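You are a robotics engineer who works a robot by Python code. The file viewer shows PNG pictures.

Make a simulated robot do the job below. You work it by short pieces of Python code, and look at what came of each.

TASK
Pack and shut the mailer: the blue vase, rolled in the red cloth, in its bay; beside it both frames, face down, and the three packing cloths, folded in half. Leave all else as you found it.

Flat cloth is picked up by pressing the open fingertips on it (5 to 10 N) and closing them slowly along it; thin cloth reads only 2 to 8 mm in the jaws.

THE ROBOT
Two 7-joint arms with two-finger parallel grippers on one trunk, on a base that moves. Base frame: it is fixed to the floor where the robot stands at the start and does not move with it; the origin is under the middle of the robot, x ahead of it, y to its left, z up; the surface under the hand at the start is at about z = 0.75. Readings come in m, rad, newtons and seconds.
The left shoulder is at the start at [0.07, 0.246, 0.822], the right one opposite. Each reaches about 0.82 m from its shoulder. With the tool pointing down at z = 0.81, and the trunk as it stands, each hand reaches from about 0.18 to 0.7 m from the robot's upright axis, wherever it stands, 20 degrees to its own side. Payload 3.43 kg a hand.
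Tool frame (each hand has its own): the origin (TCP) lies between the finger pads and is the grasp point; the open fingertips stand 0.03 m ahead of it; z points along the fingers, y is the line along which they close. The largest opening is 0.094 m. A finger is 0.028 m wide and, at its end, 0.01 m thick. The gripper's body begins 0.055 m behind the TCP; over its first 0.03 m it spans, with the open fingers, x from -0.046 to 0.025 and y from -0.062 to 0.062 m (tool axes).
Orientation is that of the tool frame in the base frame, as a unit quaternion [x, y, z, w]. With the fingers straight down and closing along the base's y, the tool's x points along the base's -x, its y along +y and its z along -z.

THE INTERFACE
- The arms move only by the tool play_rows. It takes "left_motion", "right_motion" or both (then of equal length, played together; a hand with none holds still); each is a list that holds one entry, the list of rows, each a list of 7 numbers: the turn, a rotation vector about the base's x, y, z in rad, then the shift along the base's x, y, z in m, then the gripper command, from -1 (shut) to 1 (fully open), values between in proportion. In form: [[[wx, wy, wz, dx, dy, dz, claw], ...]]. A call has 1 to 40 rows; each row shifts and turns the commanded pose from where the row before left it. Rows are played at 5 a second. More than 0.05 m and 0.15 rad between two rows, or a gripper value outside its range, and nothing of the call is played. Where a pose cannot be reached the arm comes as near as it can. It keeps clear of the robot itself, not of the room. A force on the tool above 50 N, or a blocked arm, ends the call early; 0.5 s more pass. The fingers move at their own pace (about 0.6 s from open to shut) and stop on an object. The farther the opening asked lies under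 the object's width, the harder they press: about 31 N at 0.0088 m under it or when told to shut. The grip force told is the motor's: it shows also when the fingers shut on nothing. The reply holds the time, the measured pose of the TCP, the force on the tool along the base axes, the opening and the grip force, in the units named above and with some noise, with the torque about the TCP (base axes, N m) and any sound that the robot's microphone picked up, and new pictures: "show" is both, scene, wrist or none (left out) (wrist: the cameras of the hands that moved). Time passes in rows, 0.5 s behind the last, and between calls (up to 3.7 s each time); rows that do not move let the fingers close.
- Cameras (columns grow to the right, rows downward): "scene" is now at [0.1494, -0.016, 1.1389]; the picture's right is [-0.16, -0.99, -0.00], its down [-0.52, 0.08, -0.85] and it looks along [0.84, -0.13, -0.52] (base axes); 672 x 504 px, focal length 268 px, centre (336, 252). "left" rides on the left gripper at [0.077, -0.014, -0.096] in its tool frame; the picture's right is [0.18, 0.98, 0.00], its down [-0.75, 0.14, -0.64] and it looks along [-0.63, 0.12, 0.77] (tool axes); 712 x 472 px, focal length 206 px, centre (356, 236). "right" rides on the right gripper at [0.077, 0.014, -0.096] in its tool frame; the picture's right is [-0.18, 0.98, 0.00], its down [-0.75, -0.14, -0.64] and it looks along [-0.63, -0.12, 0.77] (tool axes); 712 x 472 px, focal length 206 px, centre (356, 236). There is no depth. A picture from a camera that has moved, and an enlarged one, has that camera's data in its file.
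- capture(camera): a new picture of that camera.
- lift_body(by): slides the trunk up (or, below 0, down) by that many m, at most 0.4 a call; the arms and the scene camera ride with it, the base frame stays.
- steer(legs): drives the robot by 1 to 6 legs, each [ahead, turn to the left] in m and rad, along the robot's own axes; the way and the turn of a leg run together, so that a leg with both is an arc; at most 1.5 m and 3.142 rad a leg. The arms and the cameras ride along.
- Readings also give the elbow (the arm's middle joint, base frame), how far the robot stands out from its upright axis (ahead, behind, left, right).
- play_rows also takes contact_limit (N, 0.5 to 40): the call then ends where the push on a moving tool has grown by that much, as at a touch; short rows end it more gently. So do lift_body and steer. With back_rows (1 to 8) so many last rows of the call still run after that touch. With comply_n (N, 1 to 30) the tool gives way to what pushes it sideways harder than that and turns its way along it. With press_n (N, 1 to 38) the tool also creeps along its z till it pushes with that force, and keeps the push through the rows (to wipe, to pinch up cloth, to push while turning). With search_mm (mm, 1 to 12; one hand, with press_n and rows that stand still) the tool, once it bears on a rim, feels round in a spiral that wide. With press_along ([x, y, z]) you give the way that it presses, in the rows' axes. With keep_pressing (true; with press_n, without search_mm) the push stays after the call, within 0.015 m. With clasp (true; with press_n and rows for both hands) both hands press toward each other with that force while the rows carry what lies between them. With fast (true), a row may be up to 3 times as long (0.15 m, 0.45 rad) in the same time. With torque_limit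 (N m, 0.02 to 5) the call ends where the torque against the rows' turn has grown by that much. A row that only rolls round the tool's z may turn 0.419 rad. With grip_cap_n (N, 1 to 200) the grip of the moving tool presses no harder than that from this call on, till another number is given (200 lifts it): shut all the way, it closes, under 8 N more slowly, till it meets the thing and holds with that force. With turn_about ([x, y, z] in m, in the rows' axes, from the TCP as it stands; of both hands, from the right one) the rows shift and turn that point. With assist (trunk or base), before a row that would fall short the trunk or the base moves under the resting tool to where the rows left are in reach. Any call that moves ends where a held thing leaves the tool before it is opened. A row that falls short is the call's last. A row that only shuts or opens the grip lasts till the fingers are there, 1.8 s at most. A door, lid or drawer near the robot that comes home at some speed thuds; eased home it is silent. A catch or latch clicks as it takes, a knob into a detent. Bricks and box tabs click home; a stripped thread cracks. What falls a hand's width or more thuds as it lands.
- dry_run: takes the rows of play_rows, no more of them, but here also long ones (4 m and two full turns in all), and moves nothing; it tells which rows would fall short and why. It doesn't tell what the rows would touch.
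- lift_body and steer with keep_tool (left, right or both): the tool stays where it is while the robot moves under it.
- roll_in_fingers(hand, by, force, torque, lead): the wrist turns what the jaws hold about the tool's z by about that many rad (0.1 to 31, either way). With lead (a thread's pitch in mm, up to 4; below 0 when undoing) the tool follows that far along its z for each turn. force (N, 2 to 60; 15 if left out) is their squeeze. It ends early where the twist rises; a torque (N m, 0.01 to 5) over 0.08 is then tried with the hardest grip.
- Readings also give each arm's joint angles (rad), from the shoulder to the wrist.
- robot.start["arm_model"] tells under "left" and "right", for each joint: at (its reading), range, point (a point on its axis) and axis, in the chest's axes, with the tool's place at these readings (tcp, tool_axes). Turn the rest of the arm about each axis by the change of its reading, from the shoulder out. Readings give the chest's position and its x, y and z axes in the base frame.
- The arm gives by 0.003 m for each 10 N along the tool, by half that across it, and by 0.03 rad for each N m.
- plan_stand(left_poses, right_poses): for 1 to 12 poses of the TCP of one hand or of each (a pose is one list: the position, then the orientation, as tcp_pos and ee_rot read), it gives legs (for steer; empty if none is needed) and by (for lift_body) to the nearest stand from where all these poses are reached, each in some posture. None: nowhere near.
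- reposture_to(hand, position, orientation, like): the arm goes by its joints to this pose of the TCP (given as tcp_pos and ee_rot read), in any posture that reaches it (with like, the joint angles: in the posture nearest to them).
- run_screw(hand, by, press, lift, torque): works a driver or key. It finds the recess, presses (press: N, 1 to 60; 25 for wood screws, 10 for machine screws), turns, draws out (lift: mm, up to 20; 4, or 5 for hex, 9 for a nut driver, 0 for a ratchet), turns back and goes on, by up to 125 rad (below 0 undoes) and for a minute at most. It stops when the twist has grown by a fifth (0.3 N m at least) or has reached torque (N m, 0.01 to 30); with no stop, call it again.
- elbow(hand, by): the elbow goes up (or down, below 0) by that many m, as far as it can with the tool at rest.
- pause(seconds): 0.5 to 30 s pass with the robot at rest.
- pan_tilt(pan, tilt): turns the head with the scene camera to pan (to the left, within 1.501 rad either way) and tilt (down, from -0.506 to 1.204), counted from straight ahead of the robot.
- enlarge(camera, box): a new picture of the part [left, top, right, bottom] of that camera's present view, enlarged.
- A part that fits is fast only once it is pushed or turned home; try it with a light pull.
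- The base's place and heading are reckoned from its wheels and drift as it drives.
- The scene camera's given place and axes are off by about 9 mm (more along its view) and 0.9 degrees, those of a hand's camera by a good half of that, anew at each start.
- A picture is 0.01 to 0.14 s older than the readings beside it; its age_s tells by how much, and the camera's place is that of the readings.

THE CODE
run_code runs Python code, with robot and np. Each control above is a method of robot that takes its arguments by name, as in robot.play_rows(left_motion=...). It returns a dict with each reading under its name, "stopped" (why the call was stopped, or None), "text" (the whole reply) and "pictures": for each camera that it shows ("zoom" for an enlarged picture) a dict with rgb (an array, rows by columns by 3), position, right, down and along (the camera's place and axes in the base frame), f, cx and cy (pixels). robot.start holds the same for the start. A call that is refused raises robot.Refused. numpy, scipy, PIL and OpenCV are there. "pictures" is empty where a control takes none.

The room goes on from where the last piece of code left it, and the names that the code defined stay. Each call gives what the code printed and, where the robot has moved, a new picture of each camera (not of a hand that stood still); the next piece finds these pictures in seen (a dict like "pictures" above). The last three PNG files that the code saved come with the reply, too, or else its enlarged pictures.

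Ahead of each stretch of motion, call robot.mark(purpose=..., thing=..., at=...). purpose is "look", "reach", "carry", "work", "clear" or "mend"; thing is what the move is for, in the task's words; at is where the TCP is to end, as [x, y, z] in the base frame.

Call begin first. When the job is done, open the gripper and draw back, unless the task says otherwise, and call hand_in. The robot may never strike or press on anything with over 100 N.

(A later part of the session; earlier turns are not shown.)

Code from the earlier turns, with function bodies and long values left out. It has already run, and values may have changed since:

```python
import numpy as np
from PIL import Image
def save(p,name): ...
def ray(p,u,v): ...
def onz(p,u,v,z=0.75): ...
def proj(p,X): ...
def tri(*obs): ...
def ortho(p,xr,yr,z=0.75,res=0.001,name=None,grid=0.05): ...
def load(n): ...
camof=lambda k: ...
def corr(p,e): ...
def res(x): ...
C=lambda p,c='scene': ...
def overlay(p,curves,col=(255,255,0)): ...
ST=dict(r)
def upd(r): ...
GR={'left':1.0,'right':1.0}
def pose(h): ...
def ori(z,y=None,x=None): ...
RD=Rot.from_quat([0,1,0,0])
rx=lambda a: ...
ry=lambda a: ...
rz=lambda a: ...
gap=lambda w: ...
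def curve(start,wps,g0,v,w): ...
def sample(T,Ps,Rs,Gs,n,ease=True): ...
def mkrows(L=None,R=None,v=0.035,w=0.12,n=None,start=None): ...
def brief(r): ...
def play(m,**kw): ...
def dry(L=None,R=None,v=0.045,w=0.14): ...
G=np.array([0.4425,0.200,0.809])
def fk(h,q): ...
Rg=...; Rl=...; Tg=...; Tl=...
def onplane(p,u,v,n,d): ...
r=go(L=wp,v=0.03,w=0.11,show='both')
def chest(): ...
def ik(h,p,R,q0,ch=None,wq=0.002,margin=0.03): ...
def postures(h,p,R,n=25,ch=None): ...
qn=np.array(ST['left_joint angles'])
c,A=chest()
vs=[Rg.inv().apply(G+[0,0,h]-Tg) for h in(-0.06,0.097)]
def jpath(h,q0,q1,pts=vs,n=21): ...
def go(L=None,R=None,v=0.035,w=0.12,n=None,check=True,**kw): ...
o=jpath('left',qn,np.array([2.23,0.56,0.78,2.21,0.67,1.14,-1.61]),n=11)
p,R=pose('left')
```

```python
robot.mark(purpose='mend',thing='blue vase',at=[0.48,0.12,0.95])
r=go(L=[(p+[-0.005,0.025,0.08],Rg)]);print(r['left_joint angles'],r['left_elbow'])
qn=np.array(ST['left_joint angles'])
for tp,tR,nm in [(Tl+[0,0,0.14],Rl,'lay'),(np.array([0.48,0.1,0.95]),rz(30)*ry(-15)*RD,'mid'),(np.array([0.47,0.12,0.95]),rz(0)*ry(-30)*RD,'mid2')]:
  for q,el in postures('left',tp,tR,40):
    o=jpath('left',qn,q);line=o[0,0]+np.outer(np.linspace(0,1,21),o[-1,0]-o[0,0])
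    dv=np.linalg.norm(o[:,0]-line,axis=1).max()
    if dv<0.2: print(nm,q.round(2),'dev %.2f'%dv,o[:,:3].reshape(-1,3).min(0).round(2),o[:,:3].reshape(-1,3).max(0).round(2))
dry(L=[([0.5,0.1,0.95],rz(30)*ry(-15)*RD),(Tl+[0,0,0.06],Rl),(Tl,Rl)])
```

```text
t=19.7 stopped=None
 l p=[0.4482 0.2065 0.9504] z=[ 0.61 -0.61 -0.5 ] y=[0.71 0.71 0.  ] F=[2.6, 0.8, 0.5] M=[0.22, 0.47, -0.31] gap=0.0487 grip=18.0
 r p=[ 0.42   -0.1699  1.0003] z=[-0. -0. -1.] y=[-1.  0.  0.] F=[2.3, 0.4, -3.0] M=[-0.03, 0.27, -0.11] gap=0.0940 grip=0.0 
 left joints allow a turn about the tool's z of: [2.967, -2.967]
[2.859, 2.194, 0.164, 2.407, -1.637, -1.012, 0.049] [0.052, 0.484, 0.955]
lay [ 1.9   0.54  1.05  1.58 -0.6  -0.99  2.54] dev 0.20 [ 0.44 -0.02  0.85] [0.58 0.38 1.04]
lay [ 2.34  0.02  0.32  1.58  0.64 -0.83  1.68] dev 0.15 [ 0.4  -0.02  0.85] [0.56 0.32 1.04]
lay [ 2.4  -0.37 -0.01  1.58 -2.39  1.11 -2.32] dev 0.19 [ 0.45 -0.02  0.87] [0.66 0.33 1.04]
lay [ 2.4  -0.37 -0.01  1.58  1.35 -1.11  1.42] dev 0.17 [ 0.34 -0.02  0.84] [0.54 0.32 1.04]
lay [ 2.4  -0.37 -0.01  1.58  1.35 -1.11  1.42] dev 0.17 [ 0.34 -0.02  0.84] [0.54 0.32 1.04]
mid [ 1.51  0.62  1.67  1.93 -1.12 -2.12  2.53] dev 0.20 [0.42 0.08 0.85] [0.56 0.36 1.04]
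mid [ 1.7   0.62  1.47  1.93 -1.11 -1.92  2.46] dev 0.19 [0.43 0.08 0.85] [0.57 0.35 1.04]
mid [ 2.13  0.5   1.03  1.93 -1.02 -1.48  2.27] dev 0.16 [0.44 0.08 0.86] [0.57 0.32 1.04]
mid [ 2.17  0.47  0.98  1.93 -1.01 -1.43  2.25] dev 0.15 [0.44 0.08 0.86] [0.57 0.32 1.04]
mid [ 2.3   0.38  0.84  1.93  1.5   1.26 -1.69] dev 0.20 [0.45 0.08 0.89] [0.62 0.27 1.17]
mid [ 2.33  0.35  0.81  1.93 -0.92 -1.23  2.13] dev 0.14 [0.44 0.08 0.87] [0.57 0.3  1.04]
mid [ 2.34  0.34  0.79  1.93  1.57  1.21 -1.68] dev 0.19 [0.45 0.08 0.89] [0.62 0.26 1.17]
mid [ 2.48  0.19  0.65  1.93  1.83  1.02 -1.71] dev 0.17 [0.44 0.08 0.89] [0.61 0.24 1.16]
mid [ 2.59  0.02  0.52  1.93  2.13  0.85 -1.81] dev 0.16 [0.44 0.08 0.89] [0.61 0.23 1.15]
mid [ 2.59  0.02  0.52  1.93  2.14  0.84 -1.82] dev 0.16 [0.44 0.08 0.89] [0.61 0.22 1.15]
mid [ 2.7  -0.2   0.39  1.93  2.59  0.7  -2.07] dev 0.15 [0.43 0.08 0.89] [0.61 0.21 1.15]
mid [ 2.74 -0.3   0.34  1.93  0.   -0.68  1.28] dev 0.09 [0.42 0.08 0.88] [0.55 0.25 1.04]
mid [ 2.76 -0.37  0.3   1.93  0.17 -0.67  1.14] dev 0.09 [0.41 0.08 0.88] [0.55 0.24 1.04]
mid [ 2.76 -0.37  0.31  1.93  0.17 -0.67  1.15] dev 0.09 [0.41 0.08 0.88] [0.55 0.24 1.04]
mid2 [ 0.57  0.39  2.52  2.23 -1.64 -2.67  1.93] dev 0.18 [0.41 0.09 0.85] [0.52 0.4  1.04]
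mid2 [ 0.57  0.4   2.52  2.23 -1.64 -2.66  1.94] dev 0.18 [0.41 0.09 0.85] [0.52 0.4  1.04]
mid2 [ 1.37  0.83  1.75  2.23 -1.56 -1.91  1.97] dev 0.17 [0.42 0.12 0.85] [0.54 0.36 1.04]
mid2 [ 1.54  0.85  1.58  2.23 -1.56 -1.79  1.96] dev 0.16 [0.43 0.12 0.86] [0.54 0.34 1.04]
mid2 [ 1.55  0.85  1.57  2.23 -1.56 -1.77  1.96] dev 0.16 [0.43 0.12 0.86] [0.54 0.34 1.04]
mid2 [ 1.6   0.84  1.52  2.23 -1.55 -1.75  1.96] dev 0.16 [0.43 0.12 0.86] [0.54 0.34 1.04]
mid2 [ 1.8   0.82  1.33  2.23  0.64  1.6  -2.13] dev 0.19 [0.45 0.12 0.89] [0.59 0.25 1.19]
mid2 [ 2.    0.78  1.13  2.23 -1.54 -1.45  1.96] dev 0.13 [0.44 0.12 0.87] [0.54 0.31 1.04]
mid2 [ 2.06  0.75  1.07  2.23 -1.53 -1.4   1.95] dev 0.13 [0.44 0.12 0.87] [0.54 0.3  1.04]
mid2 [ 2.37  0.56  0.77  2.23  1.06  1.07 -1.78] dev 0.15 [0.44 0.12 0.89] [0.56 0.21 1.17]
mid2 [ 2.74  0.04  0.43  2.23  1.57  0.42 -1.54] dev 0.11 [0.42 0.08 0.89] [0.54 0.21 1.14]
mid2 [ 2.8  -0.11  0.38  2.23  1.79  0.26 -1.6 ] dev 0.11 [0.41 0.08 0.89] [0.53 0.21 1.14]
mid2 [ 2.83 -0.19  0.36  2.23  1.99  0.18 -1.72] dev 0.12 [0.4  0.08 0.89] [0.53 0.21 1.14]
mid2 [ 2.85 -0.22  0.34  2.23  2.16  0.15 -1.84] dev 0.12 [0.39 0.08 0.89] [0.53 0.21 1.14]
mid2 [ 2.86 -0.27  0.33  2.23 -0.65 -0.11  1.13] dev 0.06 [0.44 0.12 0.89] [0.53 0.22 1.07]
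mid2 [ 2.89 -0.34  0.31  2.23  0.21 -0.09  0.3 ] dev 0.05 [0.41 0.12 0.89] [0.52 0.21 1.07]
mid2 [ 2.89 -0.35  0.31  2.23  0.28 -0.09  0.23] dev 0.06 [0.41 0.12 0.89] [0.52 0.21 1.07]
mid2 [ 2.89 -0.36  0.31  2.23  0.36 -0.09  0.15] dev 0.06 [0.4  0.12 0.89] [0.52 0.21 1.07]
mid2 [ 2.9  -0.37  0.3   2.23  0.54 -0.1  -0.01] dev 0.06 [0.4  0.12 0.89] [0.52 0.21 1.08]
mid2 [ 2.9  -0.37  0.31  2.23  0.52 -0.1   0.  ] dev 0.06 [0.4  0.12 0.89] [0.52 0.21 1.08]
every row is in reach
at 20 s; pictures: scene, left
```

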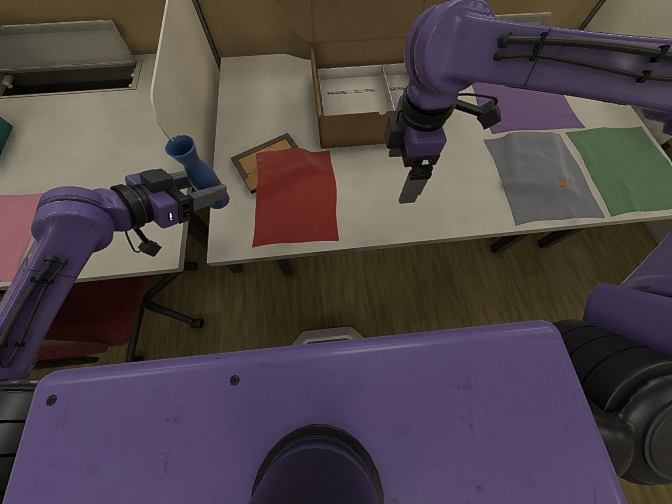

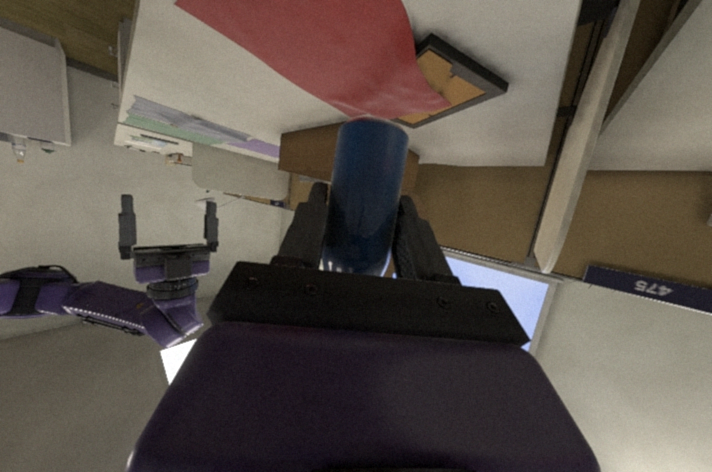

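```python
robot.mark(purpose='carry',thing='blue vase',at=list(map(float,Tl)))
r=go(L=[([0.5,0.1,0.95],rz(30)*ry(-15)*RD),(Tl+[0,0,0.06],Rl),(Tl+[0,0,0.02],Rl)],v=0.035,w=0.12)
print(r['left_joint angles'],r['left_elbow'])
zz=robot.enlarge(camera='scene',box=[220,130,370,260])
```

```text
t=26.2 stopped=None
 l p=[0.5376 0.0408 0.807 ] z=[ 0.   -0.5  -0.87] y=[-1.  0. -0.] F=[-4.4, -4.4, -1.0] M=[0.47, -0.72, 0.24] gap=0.0487 grip=18.0
 r p=[ 0.4196 -0.1699  1.0001] z=[-0. -0. -1.] y=[-1.  0.  0.] F=[2.5, 0.4, -3.4] M=[-0.03, 0.31, -0.1] gap=0.0940 grip=0.0 
 left joints allow a turn about the tool's z of: [5.76, -1.745]
[1.745, 0.415, 0.878, 1.471, -0.578, -0.724, 2.285] [0.343, 0.342, 1.151]
at 26 s; pictures: scene, left, 064_zoom.png
```

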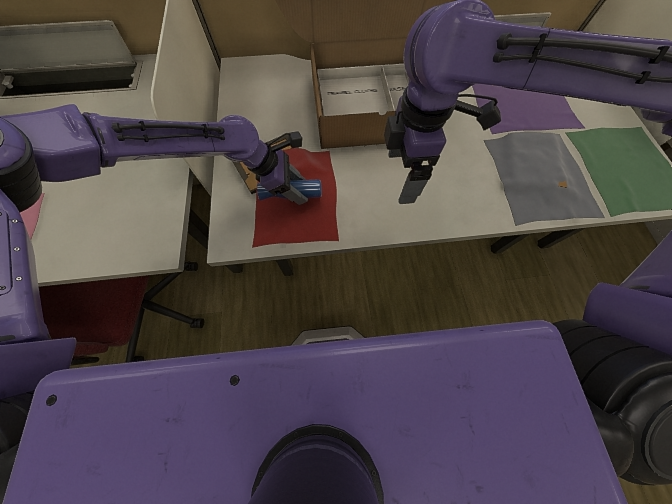

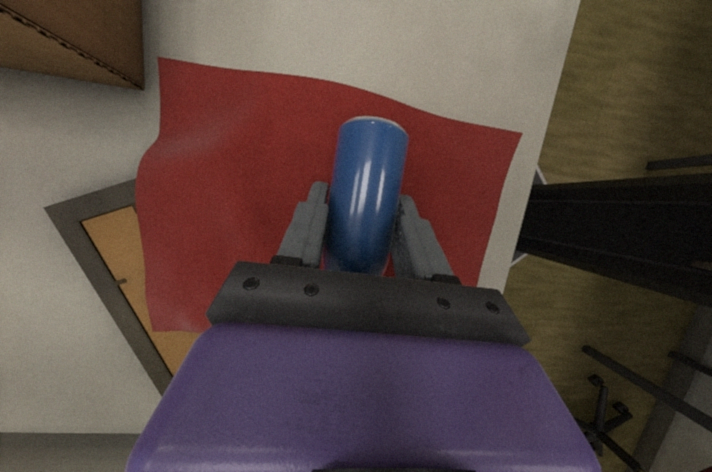

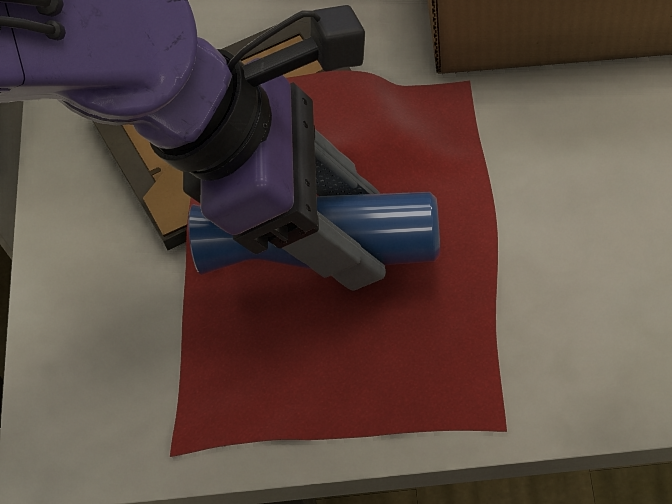

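```python
p,R=pose('left')
r=go(L=[(p+[-0.002,-0.005,-0.014],R),(p+[-0.002,-0.005,-0.027],R,None,0.002)],v=0.005,contact_limit=3.5)
zz=robot.enlarge(camera='scene',box=[220,130,370,260])
```

```text
t=28.5 stopped=stopped in row 9 (left hand): the force on the tool changed by as much as was asked; the commanded pose now lies on the row's line, as far along as the tool got
 l p=[0.536  0.0358 0.7874] z=[ 0.   -0.5  -0.87] y=[-1.  0. -0.] F=[0.6, 0.2, -0.7] M=[0.0, 0.02, -0.01] gap=0.0487 grip=19.0
 r p=[ 0.4196 -0.1702  0.9998] z=[-0. -0. -1.] y=[-1.  0.  0.] F=[2.1, 0.9, -2.9] M=[-0.11, 0.26, -0.1] gap=0.0940 grip=0.1 
 left joints allow a turn about the tool's z of: [5.585, -1.745] | stopped in row 9 (left hand): the force on the tool changed by as much as was asked; the commanded pose now lies on the row's line, as far along as the tool got
at 28 s; pictures: scene, left, 068_zoom.png
```

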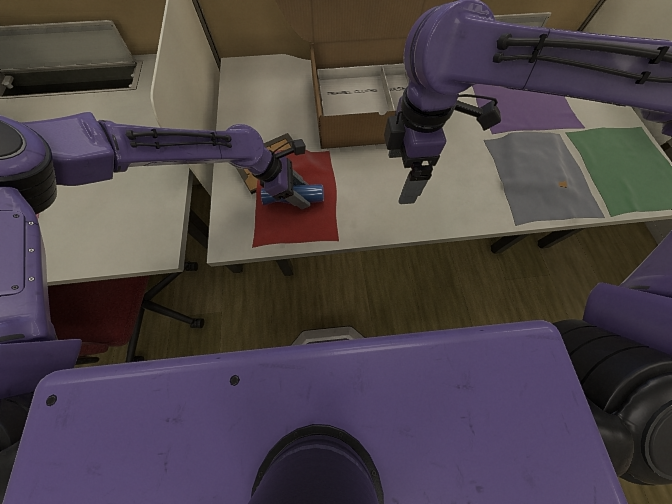

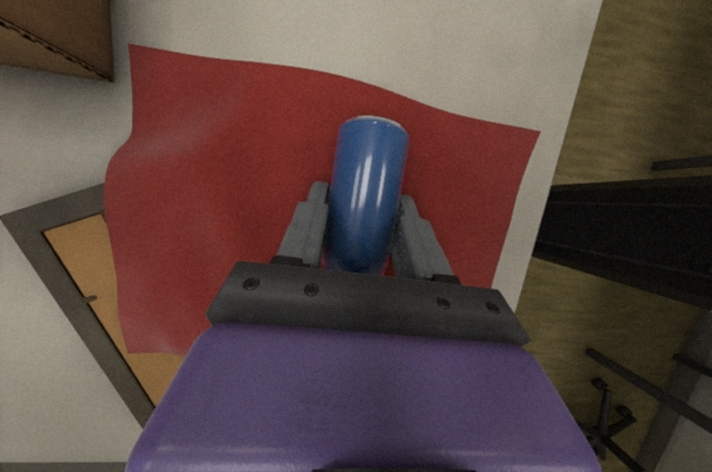

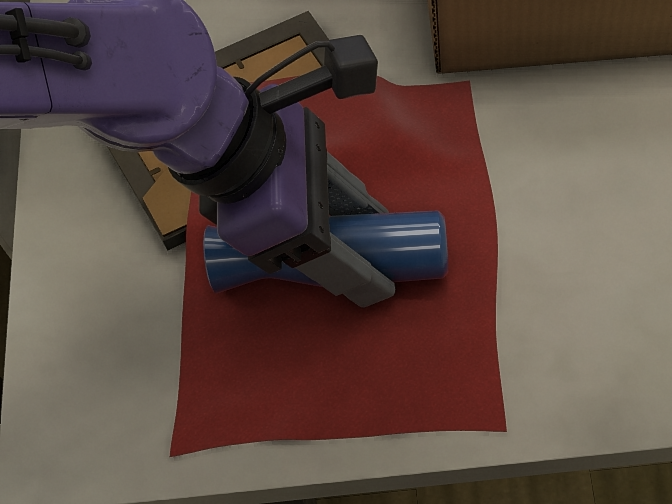

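```python
robot.mark(purpose='clear',thing='blue vase',at=[0.6,0.13,0.9])
r=play({'left_motion':[[[0,0,0,0,0,0,gap(0.056)],[0,0,0,0,0,0.001,gap(0.066)],[0,0,0,0,0,0.001,gap(0.076)],[0,0,0,0,0,0.001,gap(0.08)]]]},show='wrist')
save(r['pictures']['left'],'o0.png')
```

```text
t=29.9 stopped=None
 l p=[0.5357 0.0356 0.79  ] z=[ 0.   -0.5  -0.87] y=[-1.  0. -0.] F=[-0.3, 0.2, -0.3] M=[-0.05, -0.04, 0.02] gap=0.0798 grip=0.0
 r p=[ 0.4194 -0.1702  1.    ] z=[-0. -0. -1.] y=[-1.  0.  0.] F=[2.3, 1.0, -3.0] M=[-0.12, 0.28, -0.09] gap=0.0940 grip=0.0 
 left joints allow a turn about the tool's z of: [5.585, -1.745]
at 30 s; pictures: scene, left, o0.png
```

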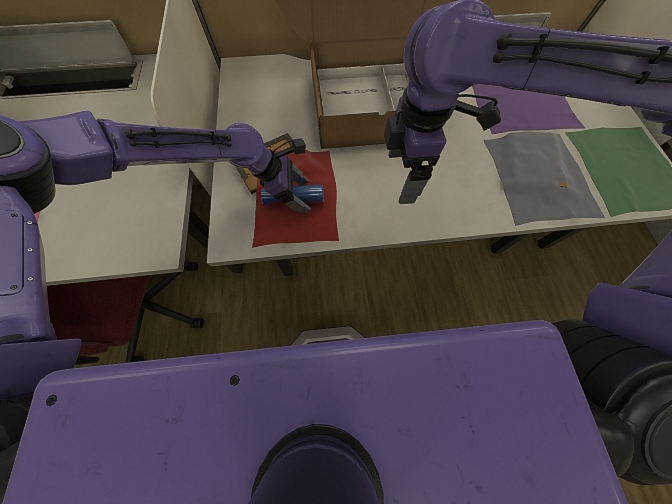

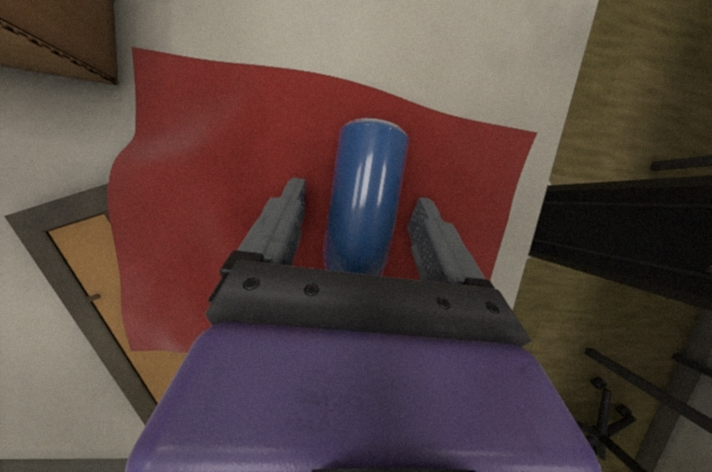

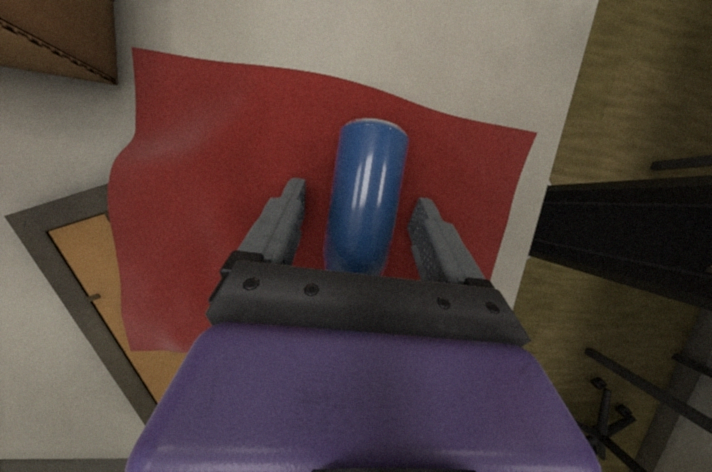

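```python
r=robot.capture(camera='left');print(r['text'])
pl=C(r['pictures']['left'],'left')
zs=robot.enlarge(camera='scene',box=[220,130,370,260])['pictures']['zoom']
a=ortho(pl,(0.34,0.76),(-0.12,0.26),z=0.752,res=0.0007,grid=0.05)
b_=ortho(C(zs),(0.34,0.76),(-0.12,0.26),z=0.752,res=0.0007,grid=0.05)
Image.fromarray(np.hstack([a,b_])).save('o0.png')
```

```text
taken
at 30 s; pictures: o0.png
```

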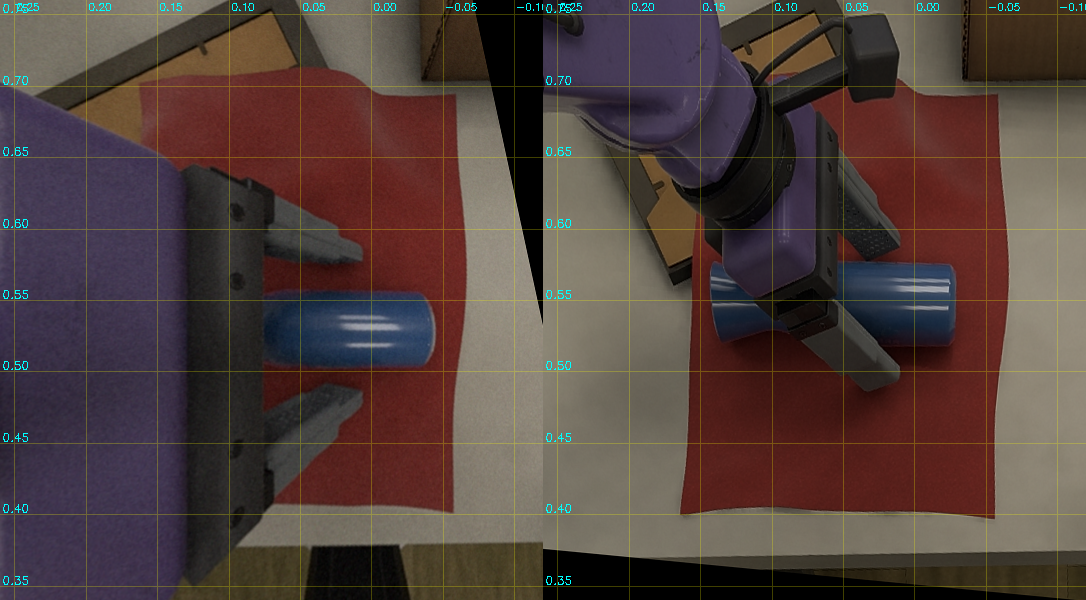

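```python
R90=rz(90)*RD
robot.mark(purpose='reach',thing='red cloth',at=[0.43,0.05,0.782])
p,R=pose('left')
r=go(L=[(p+0.05*R.apply([0,0,-1])+[0,0,0.01],R),([0.49,0.055,0.86],rz(90)*ry(12)*RD,gap(0.06)),([0.435,0.05,0.835],R90,gap(0.036)),([0.43,0.05,0.80],R90)],v=0.03)
r=upd(robot.steer(legs=[[0.12,0]],keep_tool='left'));brief(r)
print(r['robot x, y, heading'],r['chest position'],r['left_joint angles'])
zs=robot.enlarge(camera='scene',box=[220,170,370,300])['pictures']['zoom']
```

```text
t=32.3 stopped=None
 l p=[0.4299 0.0497 0.8002] z=[ 0.  0. -1.] y=[-1. -0. -0.] F=[0.9, 0.4, -0.3] M=[-0.04, 0.13, 0.02] gap=0.0357 grip=0.1
 r p=[ 0.4193 -0.1704  1.    ] z=[-0. -0. -1.] y=[-1.  0.  0.] F=[1.9, 0.5, -3.2] M=[-0.05, 0.23, -0.11] gap=0.0940 grip=0.0 
 left joints allow a turn about the tool's z of: [6.283, -0.524]
t=34.9 stopped=None
 l p=[0.4294 0.0491 0.7998] z=[ 0.  0. -1.] y=[-1.  0. -0.] F=[1.0, 0.1, 0.4] M=[0.0, 0.17, 0.0] gap=0.0357 grip=0.0
 r p=[ 0.4998 -0.1711  0.9997] z=[-0. -0. -1.] y=[-1.  0.  0.] F=[2.2, 0.8, -3.2] M=[-0.09, 0.25, -0.1] gap=0.0940 grip=0.1 
 cut short: leg 1
[0.0795, 0.0038, 0.002] [0.0808, -0.0006, 1.1219] [2.377, -0.281, 0.506, 2.094, -0.492, -0.349, 2.772]
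at 35 s; pictures: scene, right, left, 077_zoom.png
```

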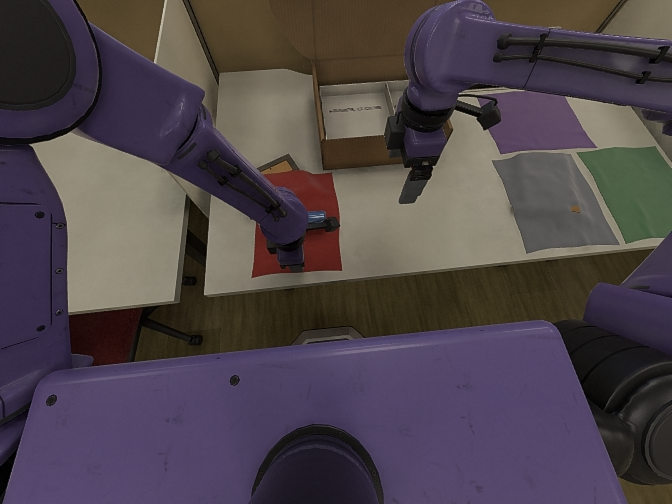

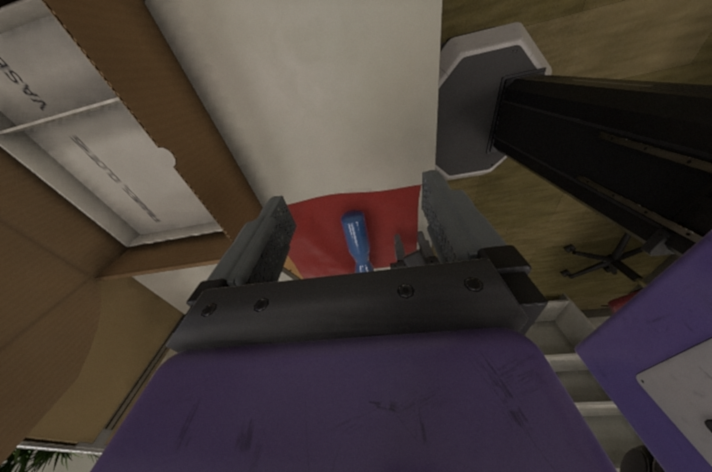

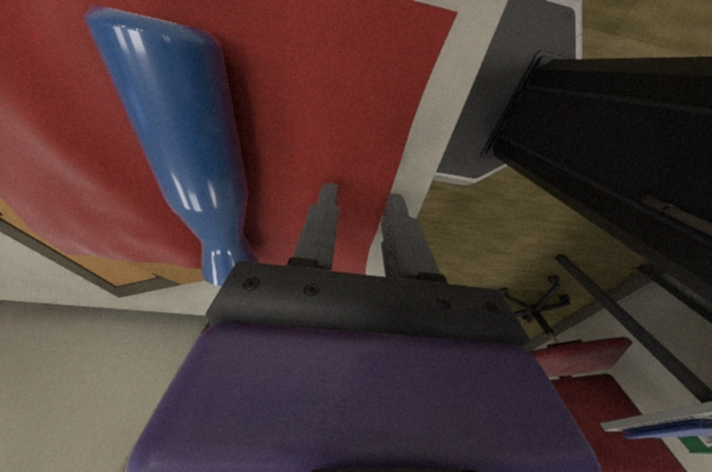

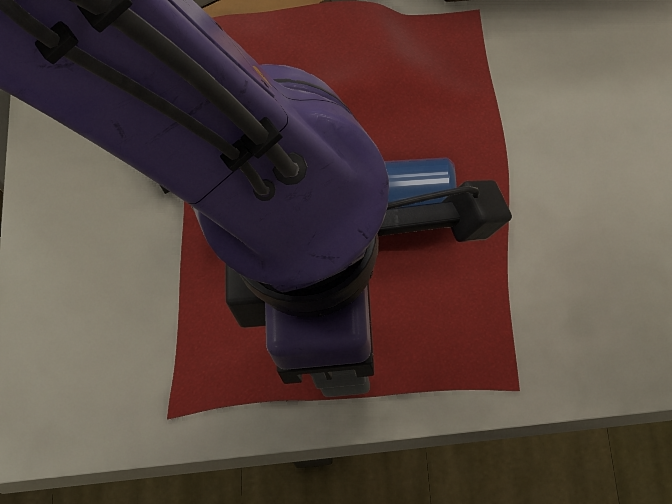

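```python
pl=C(seen['left'],'left')
print([onz(pl,u,v,0.752) for u,v in[(457,13),(415,118),(390,192),(370,245)]])
print('vase',onz(pl,150,22,0.777),onz(pl,228,268,0.777))
def tipwp(tip,R,yoff=0.0): return np.array(tip)-R.apply([0,yoff,0.03])
def flap(pts,base=R90,y=0.05):
    return [(tipwp([x,y,z],ry(a)*base),ry(a)*base) for x,z,a in pts]
f1=flap([(0.455,0.785,2),(0.48,0.812,10),(0.51,0.822,20),(0.54,0.819,30),(0.564,0.811,38)])
print(f1[-1][1].apply([0,0,1]))
dry(L=[([0.448,0.05,0.782],R90)]+f1)
dry(L=[([0.448,0.05,0.782],R90)]+f1+[([0.62,0.05,0.87],ry(20)*R90),([0.67,0.05,0.80],R90)])
```

```text
[array([ 0.3991, -0.0568,  0.752 ]), array([ 0.4034, -0.01  ,  0.752 ]), array([0.4046, 0.0427, 0.752 ]), array([0.4081, 0.101 , 0.752 ])]
vase [ 0.5313 -0.0279  0.777 ] [0.5332 0.1282 0.777 ]
[-0.6157 -0.     -0.788 ]
every row is in reach
every row is in reach
at 35 s; pictures: scene
```

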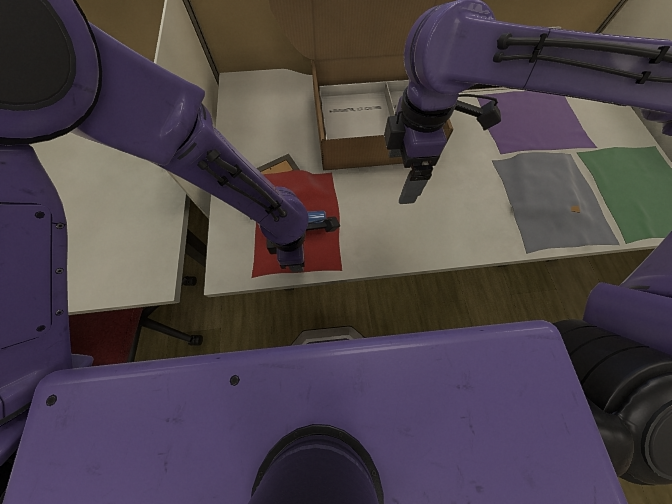

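```python
r=go(L=[([0.4315,0.05,0.7845],R90)],v=0.008)
robot.mark(purpose='work',thing='red cloth',at=[0.446,0.05,0.782])
def pinch_rows(g0,shift,step=0.005,wait=3):
    rows=[[0,0,0,0,0,0,gap(g0)] for _ in range(wait)]
    n=int(np.ceil((g0-0.006)/step));gs=np.linspace(g0,0.006,n+1)[1:]
    for g in gs: rows.append([0,0,0]+list(map(float,np.array(shift)/n))+[gap(g)])
    rows+=[[0,0,0,0,0,0,-1]]
    return rows
r=play({'left_motion':[pinch_rows(0.036,[0.014,0,0])]},press_n=7,grip_cap_n=200,show='wrist')
z=robot.enlarge(camera='left',box=[250,120,490,280])
```

```text
t=35.9 stopped=None
 l p=[0.4306 0.0498 0.7851] z=[ 0.  0. -1.] y=[-1.  0. -0.] F=[0.8, 0.6, 0.1] M=[-0.07, 0.12, 0.02] gap=0.0357 grip=0.0
 r p=[ 0.4994 -0.1712  0.9999] z=[-0. -0. -1.] y=[-1.  0.  0.] F=[2.4, 0.5, -3.0] M=[-0.05, 0.29, -0.1] gap=0.0940 grip=0.1 
 left joints allow a turn about the tool's z of: [6.283, 0.0]
t=38.3 stopped=None
 l p=[0.4438 0.0498 0.7815] z=[ 0. -0. -1.] y=[-1. -0. -0.] F=[-1.1, 1.2, 7.0] M=[-0.04, 0.14, -0.01] gap=0.0019 grip=30.8
 r p=[ 0.4985 -0.1712  1.0002] z=[-0. -0. -1.] y=[-1.  0.  0.] F=[2.5, 0.9, -2.9] M=[-0.1, 0.29, -0.1] gap=0.0940 grip=0.1 
 left joints allow a turn about the tool's z of: [6.283, -0.175]
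at 38 s; pictures: scene, left, 085_zoom.png
```

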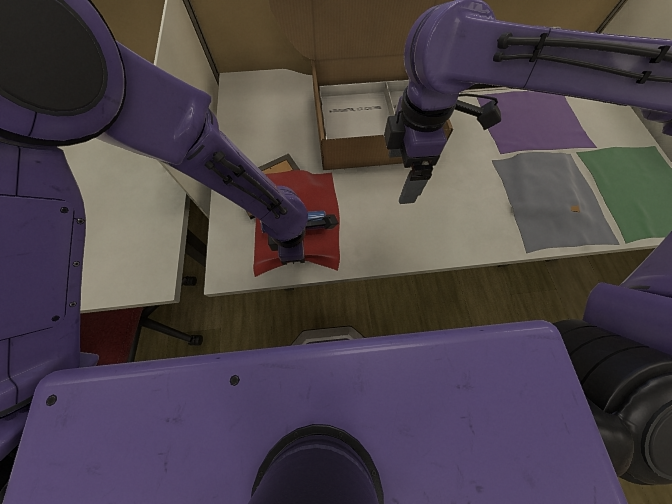

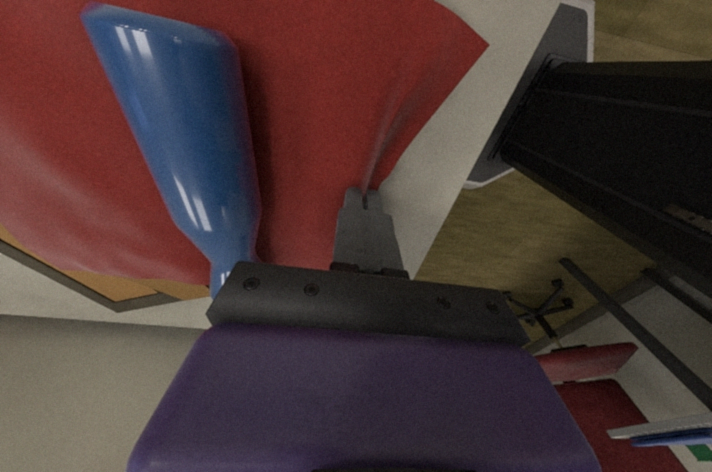

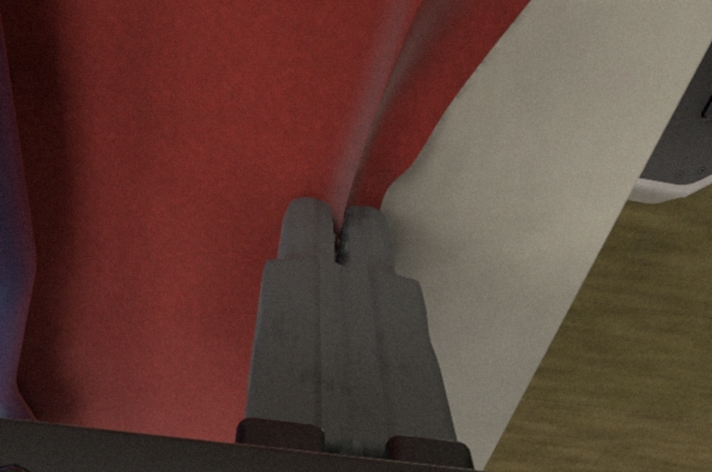

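```python
robot.mark(purpose='work',thing='red cloth',at=list(map(float,f1[-1][0])))
f1=flap([(0.452,0.785,2),(0.477,0.812,10),(0.507,0.822,20),(0.537,0.819,30),(0.56,0.812,38)])
r=go(L=f1,v=0.013,w=0.08)
def views(sbox=None,rbox=None,lbox=None):
    out={}
    if sbox: out['s']=robot.enlarge(camera='scene',box=sbox)['pictures']['zoom']
    if rbox: out['r']=robot.enlarge(camera='right',box=rbox)['pictures']['zoom']
    if lbox: out['l']=robot.enlarge(camera='left',box=lbox)['pictures']['zoom']
    return out
V=views([230,150,380,280],[285,175,435,285])
```

```text
t=41.9 stopped=None
 l p=[0.5791 0.0498 0.8339] z=[-0.62  0.   -0.79] y=[-0.79 -0.    0.62] F=[0.3, 1.9, -1.3] M=[-0.23, 0.13, 0.21] gap=0.0019 grip=30.8
 r p=[ 0.4993 -0.1712  1.    ] z=[-0. -0. -1.] y=[-1.  0.  0.] F=[2.5, 0.3, -3.5] M=[-0.02, 0.31, -0.1] gap=0.0940 grip=0.1 
 left joints allow a turn about the tool's z of: [6.283, -0.349]
at 42 s; pictures: scene, left, 089_zoom.png, 090_zoom.png
```

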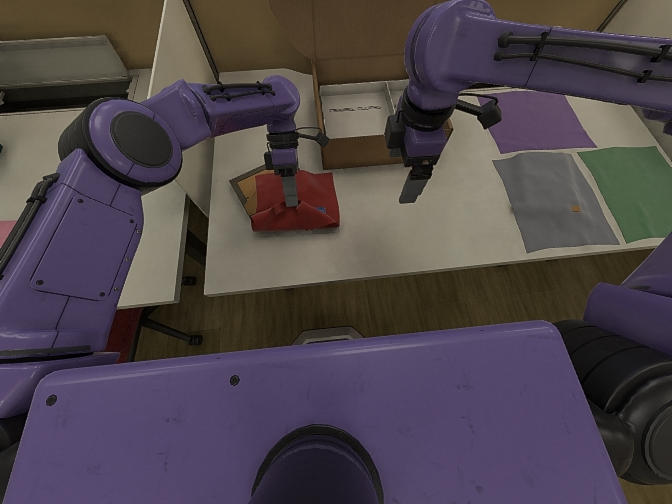

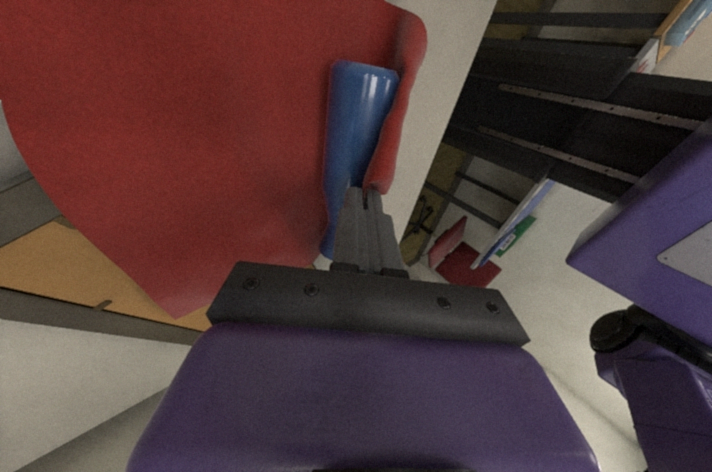

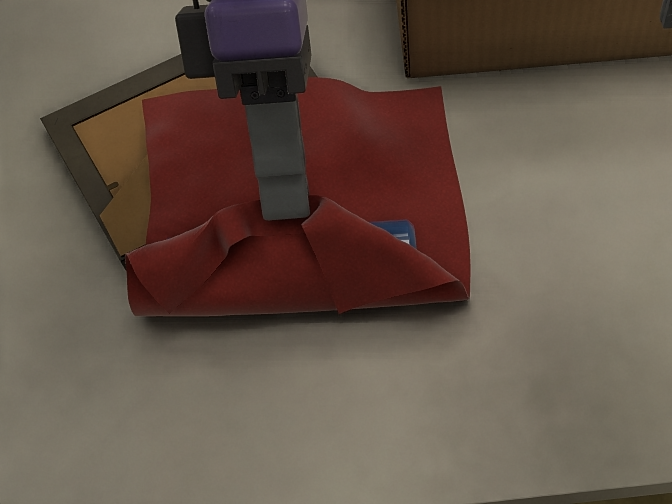

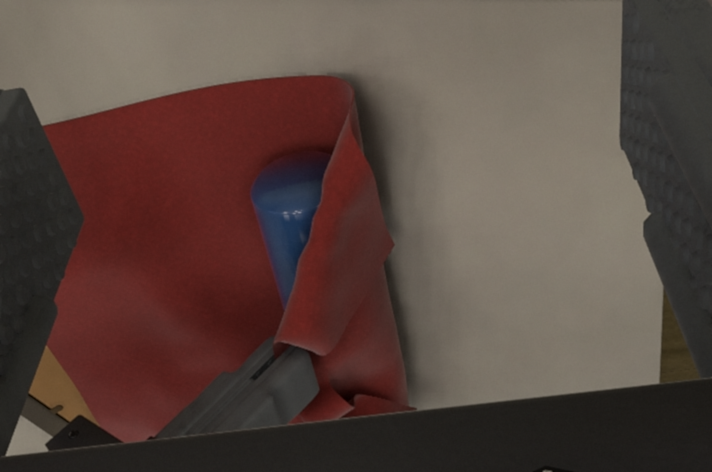

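```python
f1b=flap([(0.577,0.804,42),(0.586,0.790,45)])
r=go(L=f1b,v=0.008,w=0.08)
V=views([230,150,380,280],[285,175,435,285])
```

```text
Traceback (most recent call last):
  File "code34", line 2, in <module>
    r=go(L=f1b,v=0.008,w=0.08)
  File "code24", line 7, in go
    if 'every row is in reach' not in t: raise RuntimeError(t)
                                         ^^^^^^^^^^^^^^^^^^^^^
RuntimeError: left hand would fall short: row 4, 5 (row 4: joint 7 at its end (1 is at the shoulder); short by 0.006 m and 0.017 rad; the last pose is in reach with the trunk moved by -0.1 m; with assist the robot looks for a place from which the rows are in reach)
at 42 s; pictures: scene
```

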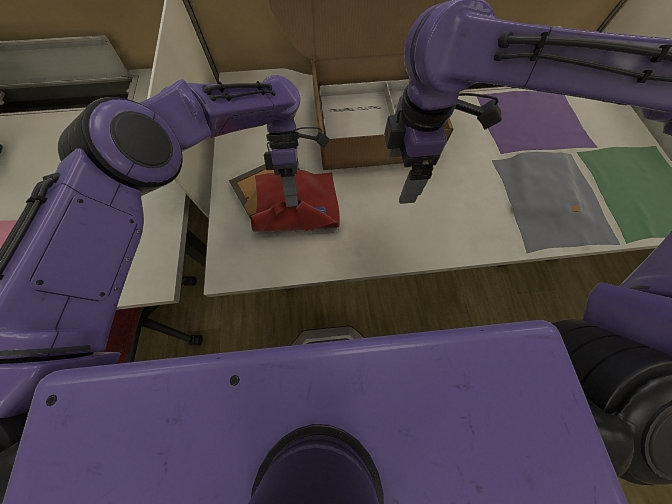

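```python
f1b=flap([(0.577,0.804,35),(0.586,0.790,32)])
r=go(L=f1b,v=0.008,w=0.08)
V=views([230,150,380,280],[285,175,435,285])
```

```text
t=43.9 stopped=None
 l p=[0.6025 0.0501 0.8152] z=[-0.53 -0.   -0.85] y=[-0.85  0.    0.53] F=[0.1, 1.4, -1.2] M=[-0.17, 0.11, 0.14] gap=0.0019 grip=30.7
 r p=[ 0.4993 -0.1711  1.    ] z=[-0. -0. -1.] y=[-1.  0.  0.] F=[2.8, 0.5, -3.1] M=[-0.04, 0.34, -0.1] gap=0.0940 grip=0.1 
 left joints allow a turn about the tool's z of: [6.283, -0.524]
at 44 s; pictures: scene, left, 096_zoom.png, 097_zoom.png
```

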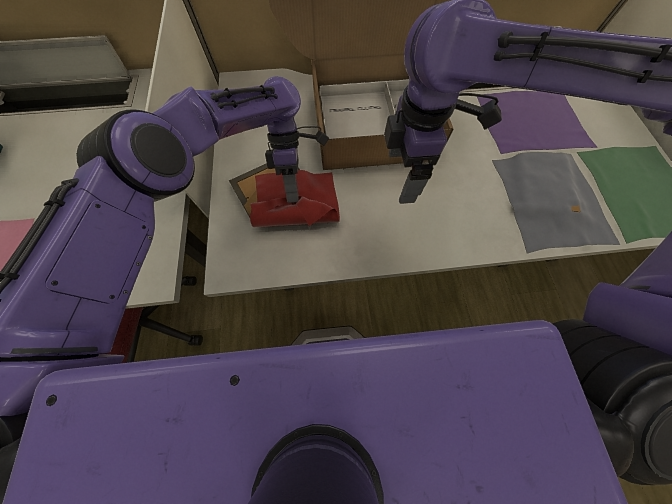

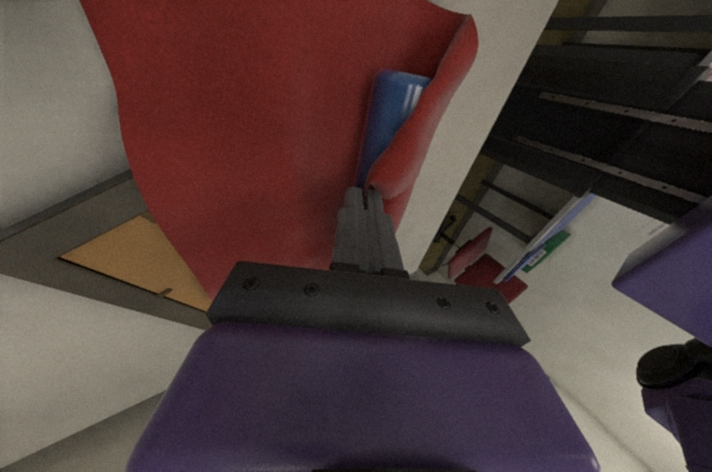

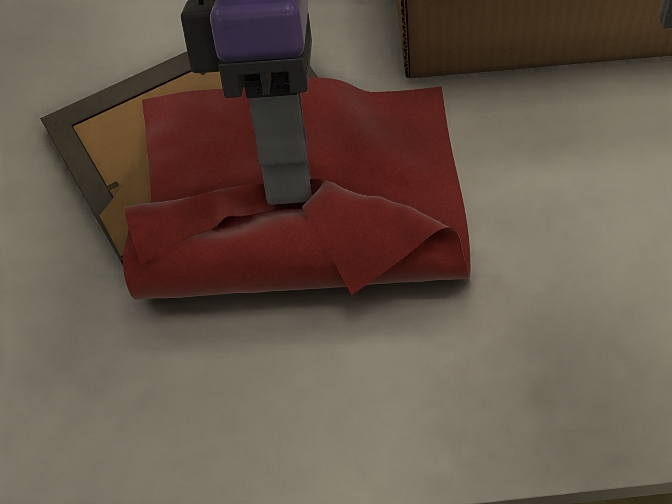

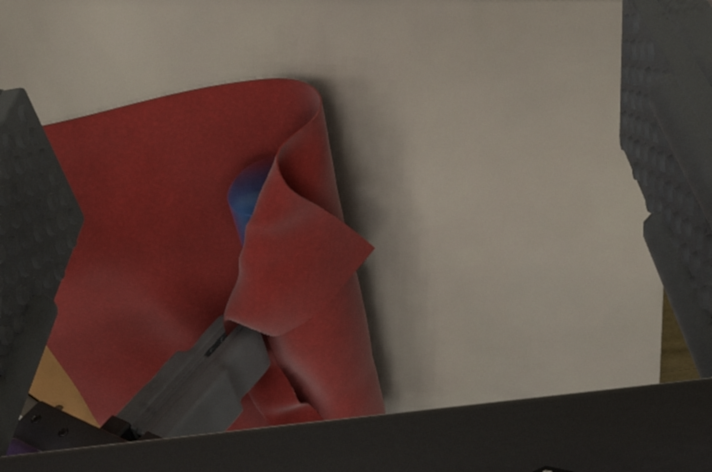

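```python
a=flap([(0.587,0.777,30)])[0]
r=go(L=[a],v=0.006)
robot.mark(purpose='clear',thing='red cloth',at=[0.66,0.12,0.85])
p,R=pose('left')
r=go(L=[(p+[0.004,0,0.002],R,gap(0.016),0.003),(p+[0.018,0,0.015],R,gap(0.022),0.008),(p+[0.03,0.005,0.05],ry(22)*R90,gap(0.03),0.015)])
V=views([230,150,380,280],[285,175,435,285])
```

```text
t=45.2 stopped=None
 l p=[0.6023 0.0504 0.8028] z=[-0.5   0.   -0.87] y=[-0.87  0.    0.5 ] F=[1.7, 1.8, 0.6] M=[-0.21, 0.14, 0.15] gap=0.0019 grip=31.2
 r p=[ 0.4994 -0.1711  0.9999] z=[-0. -0. -1.] y=[-1.  0.  0.] F=[2.5, 0.5, -3.2] M=[-0.05, 0.3, -0.1] gap=0.0940 grip=0.0 
 left joints allow a turn about the tool's z of: [6.283, -0.524]
t=47.5 stopped=None
 l p=[0.6315 0.0556 0.8531] z=[-0.37 -0.   -0.93] y=[-0.93  0.    0.37] F=[0.1, 0.9, -0.6] M=[-0.12, 0.06, 0.06] gap=0.0302 grip=0.1
 r p=[ 0.4993 -0.1711  1.    ] z=[-0. -0. -1.] y=[-1.  0.  0.] F=[2.6, 0.6, -2.8] M=[-0.05, 0.32, -0.11] gap=0.0940 grip=0.1 
 left joints allow a turn about the tool's z of: [6.283, -0.524]
at 48 s; pictures: scene, left, 103_zoom.png, 104_zoom.png
```

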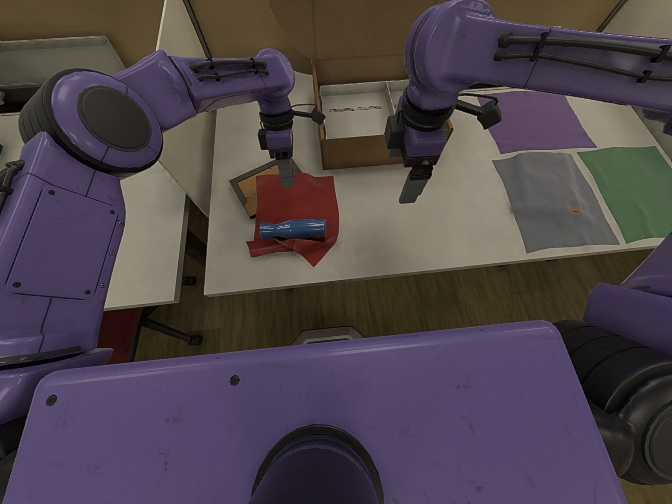

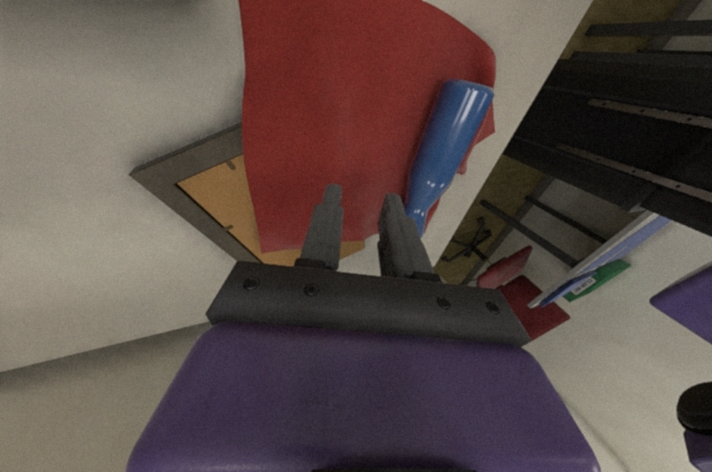

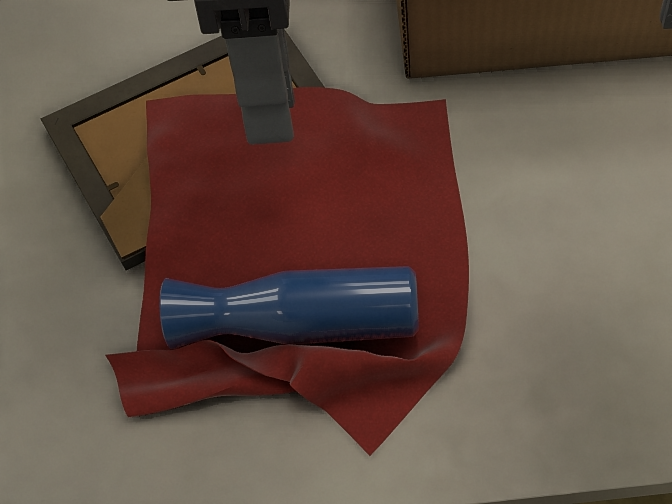

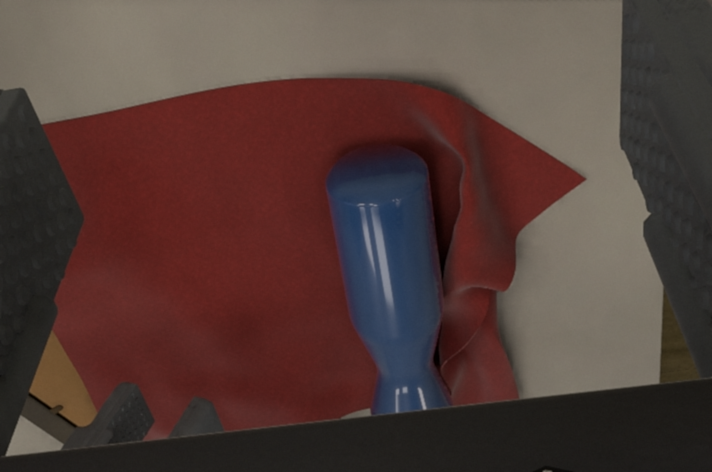

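```python
z1=robot.enlarge(camera='scene',box=[240,220,300,265])['pictures']['zoom']
z2=robot.enlarge(camera='scene',box=[280,220,350,272])['pictures']['zoom']
zs=V['s']
a=ortho(C(zs),(0.36,0.78),(-0.12,0.26),z=0.755,res=0.0005,grid=0.05,name='o0.png')
save(z1,'z1.png');save(z2,'z2.png')
```

```text
at 48 s; pictures: o0.png, z1.png, z2.png
```

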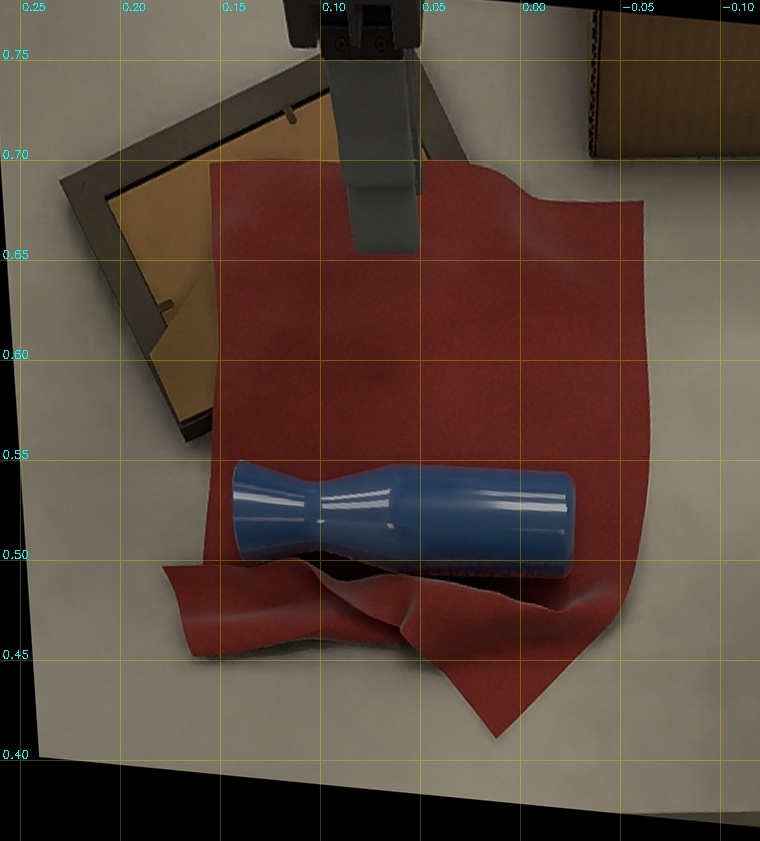

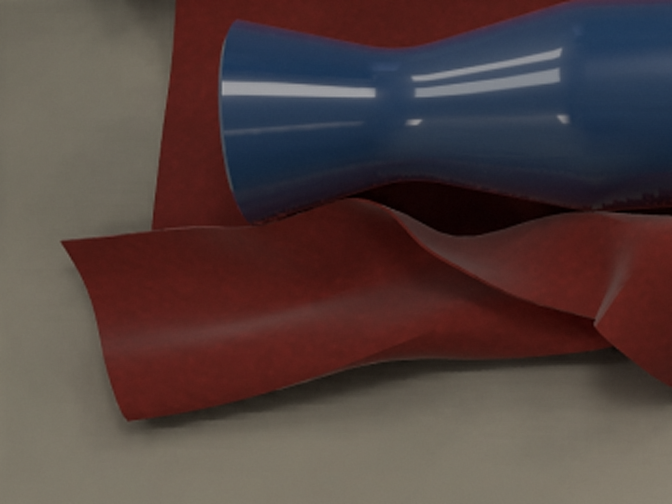

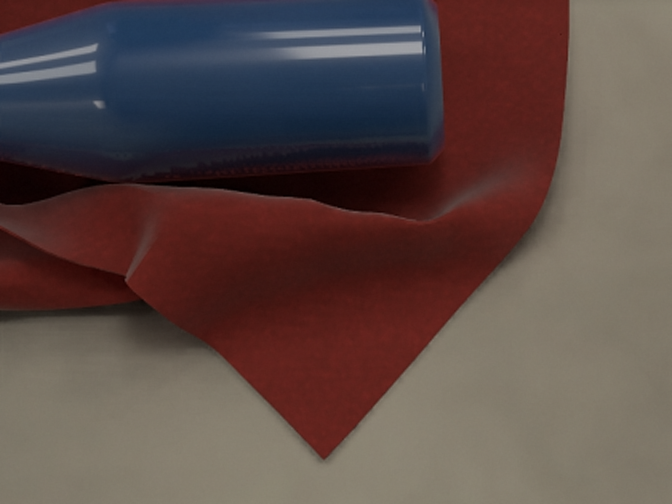

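```python
print(onz(C(zs),147,100,0.765),onz(C(zs),445,99,0.752),onz(C(zs),106,354,0.753),onz(C(zs),370,456,0.752))
print('vase',onz(C(zs),170,312,0.777),onz(C(zs),413,301,0.777))
Rp=ry(-15)*RD
gp=0.028
yL,yR=0.151-0.007-gp/2,-0.062+0.007+gp/2
print(yL,yR)
preL=tipwp([0.676,yL,0.765+0.012],Rp);preR=tipwp([0.668,yR,0.752+0.012],Rp)
wL=[([0.645,0.11,0.86],rz(35)*RD,gap(gp)),(preL+[-0.005,0,0.02],Rp),(preL,Rp)]
wR=[([0.60,-0.09,0.90],rz(20)*ry(-12)*RD,gap(gp)),(preR+[-0.008,-0.003,0.03],Rp),(preR,Rp)]
dry(L=wL,R=wR)
arc=[(0.662,0.785,-15),(0.625,0.832,-15),(0.55,0.865,-18),(0.48,0.85,-20),(0.443,0.806,-22),(0.456,0.776,-22)]
dry(L=wL+flap(arc,RD,yL-0.012),R=wR+flap(arc,RD,yR+0.012))
```

```text
[0.6908 0.1517 0.765 ] [ 0.6821 -0.0616  0.752 ] [0.4983 0.1791 0.753 ] [0.4116 0.012  0.752 ]
vase [0.5125 0.1317 0.777 ] [ 0.5055 -0.0239  0.777 ]
0.12999999999999998 -0.041
every row is in reach
every row is in reach
at 48 s; pictures: scene
```

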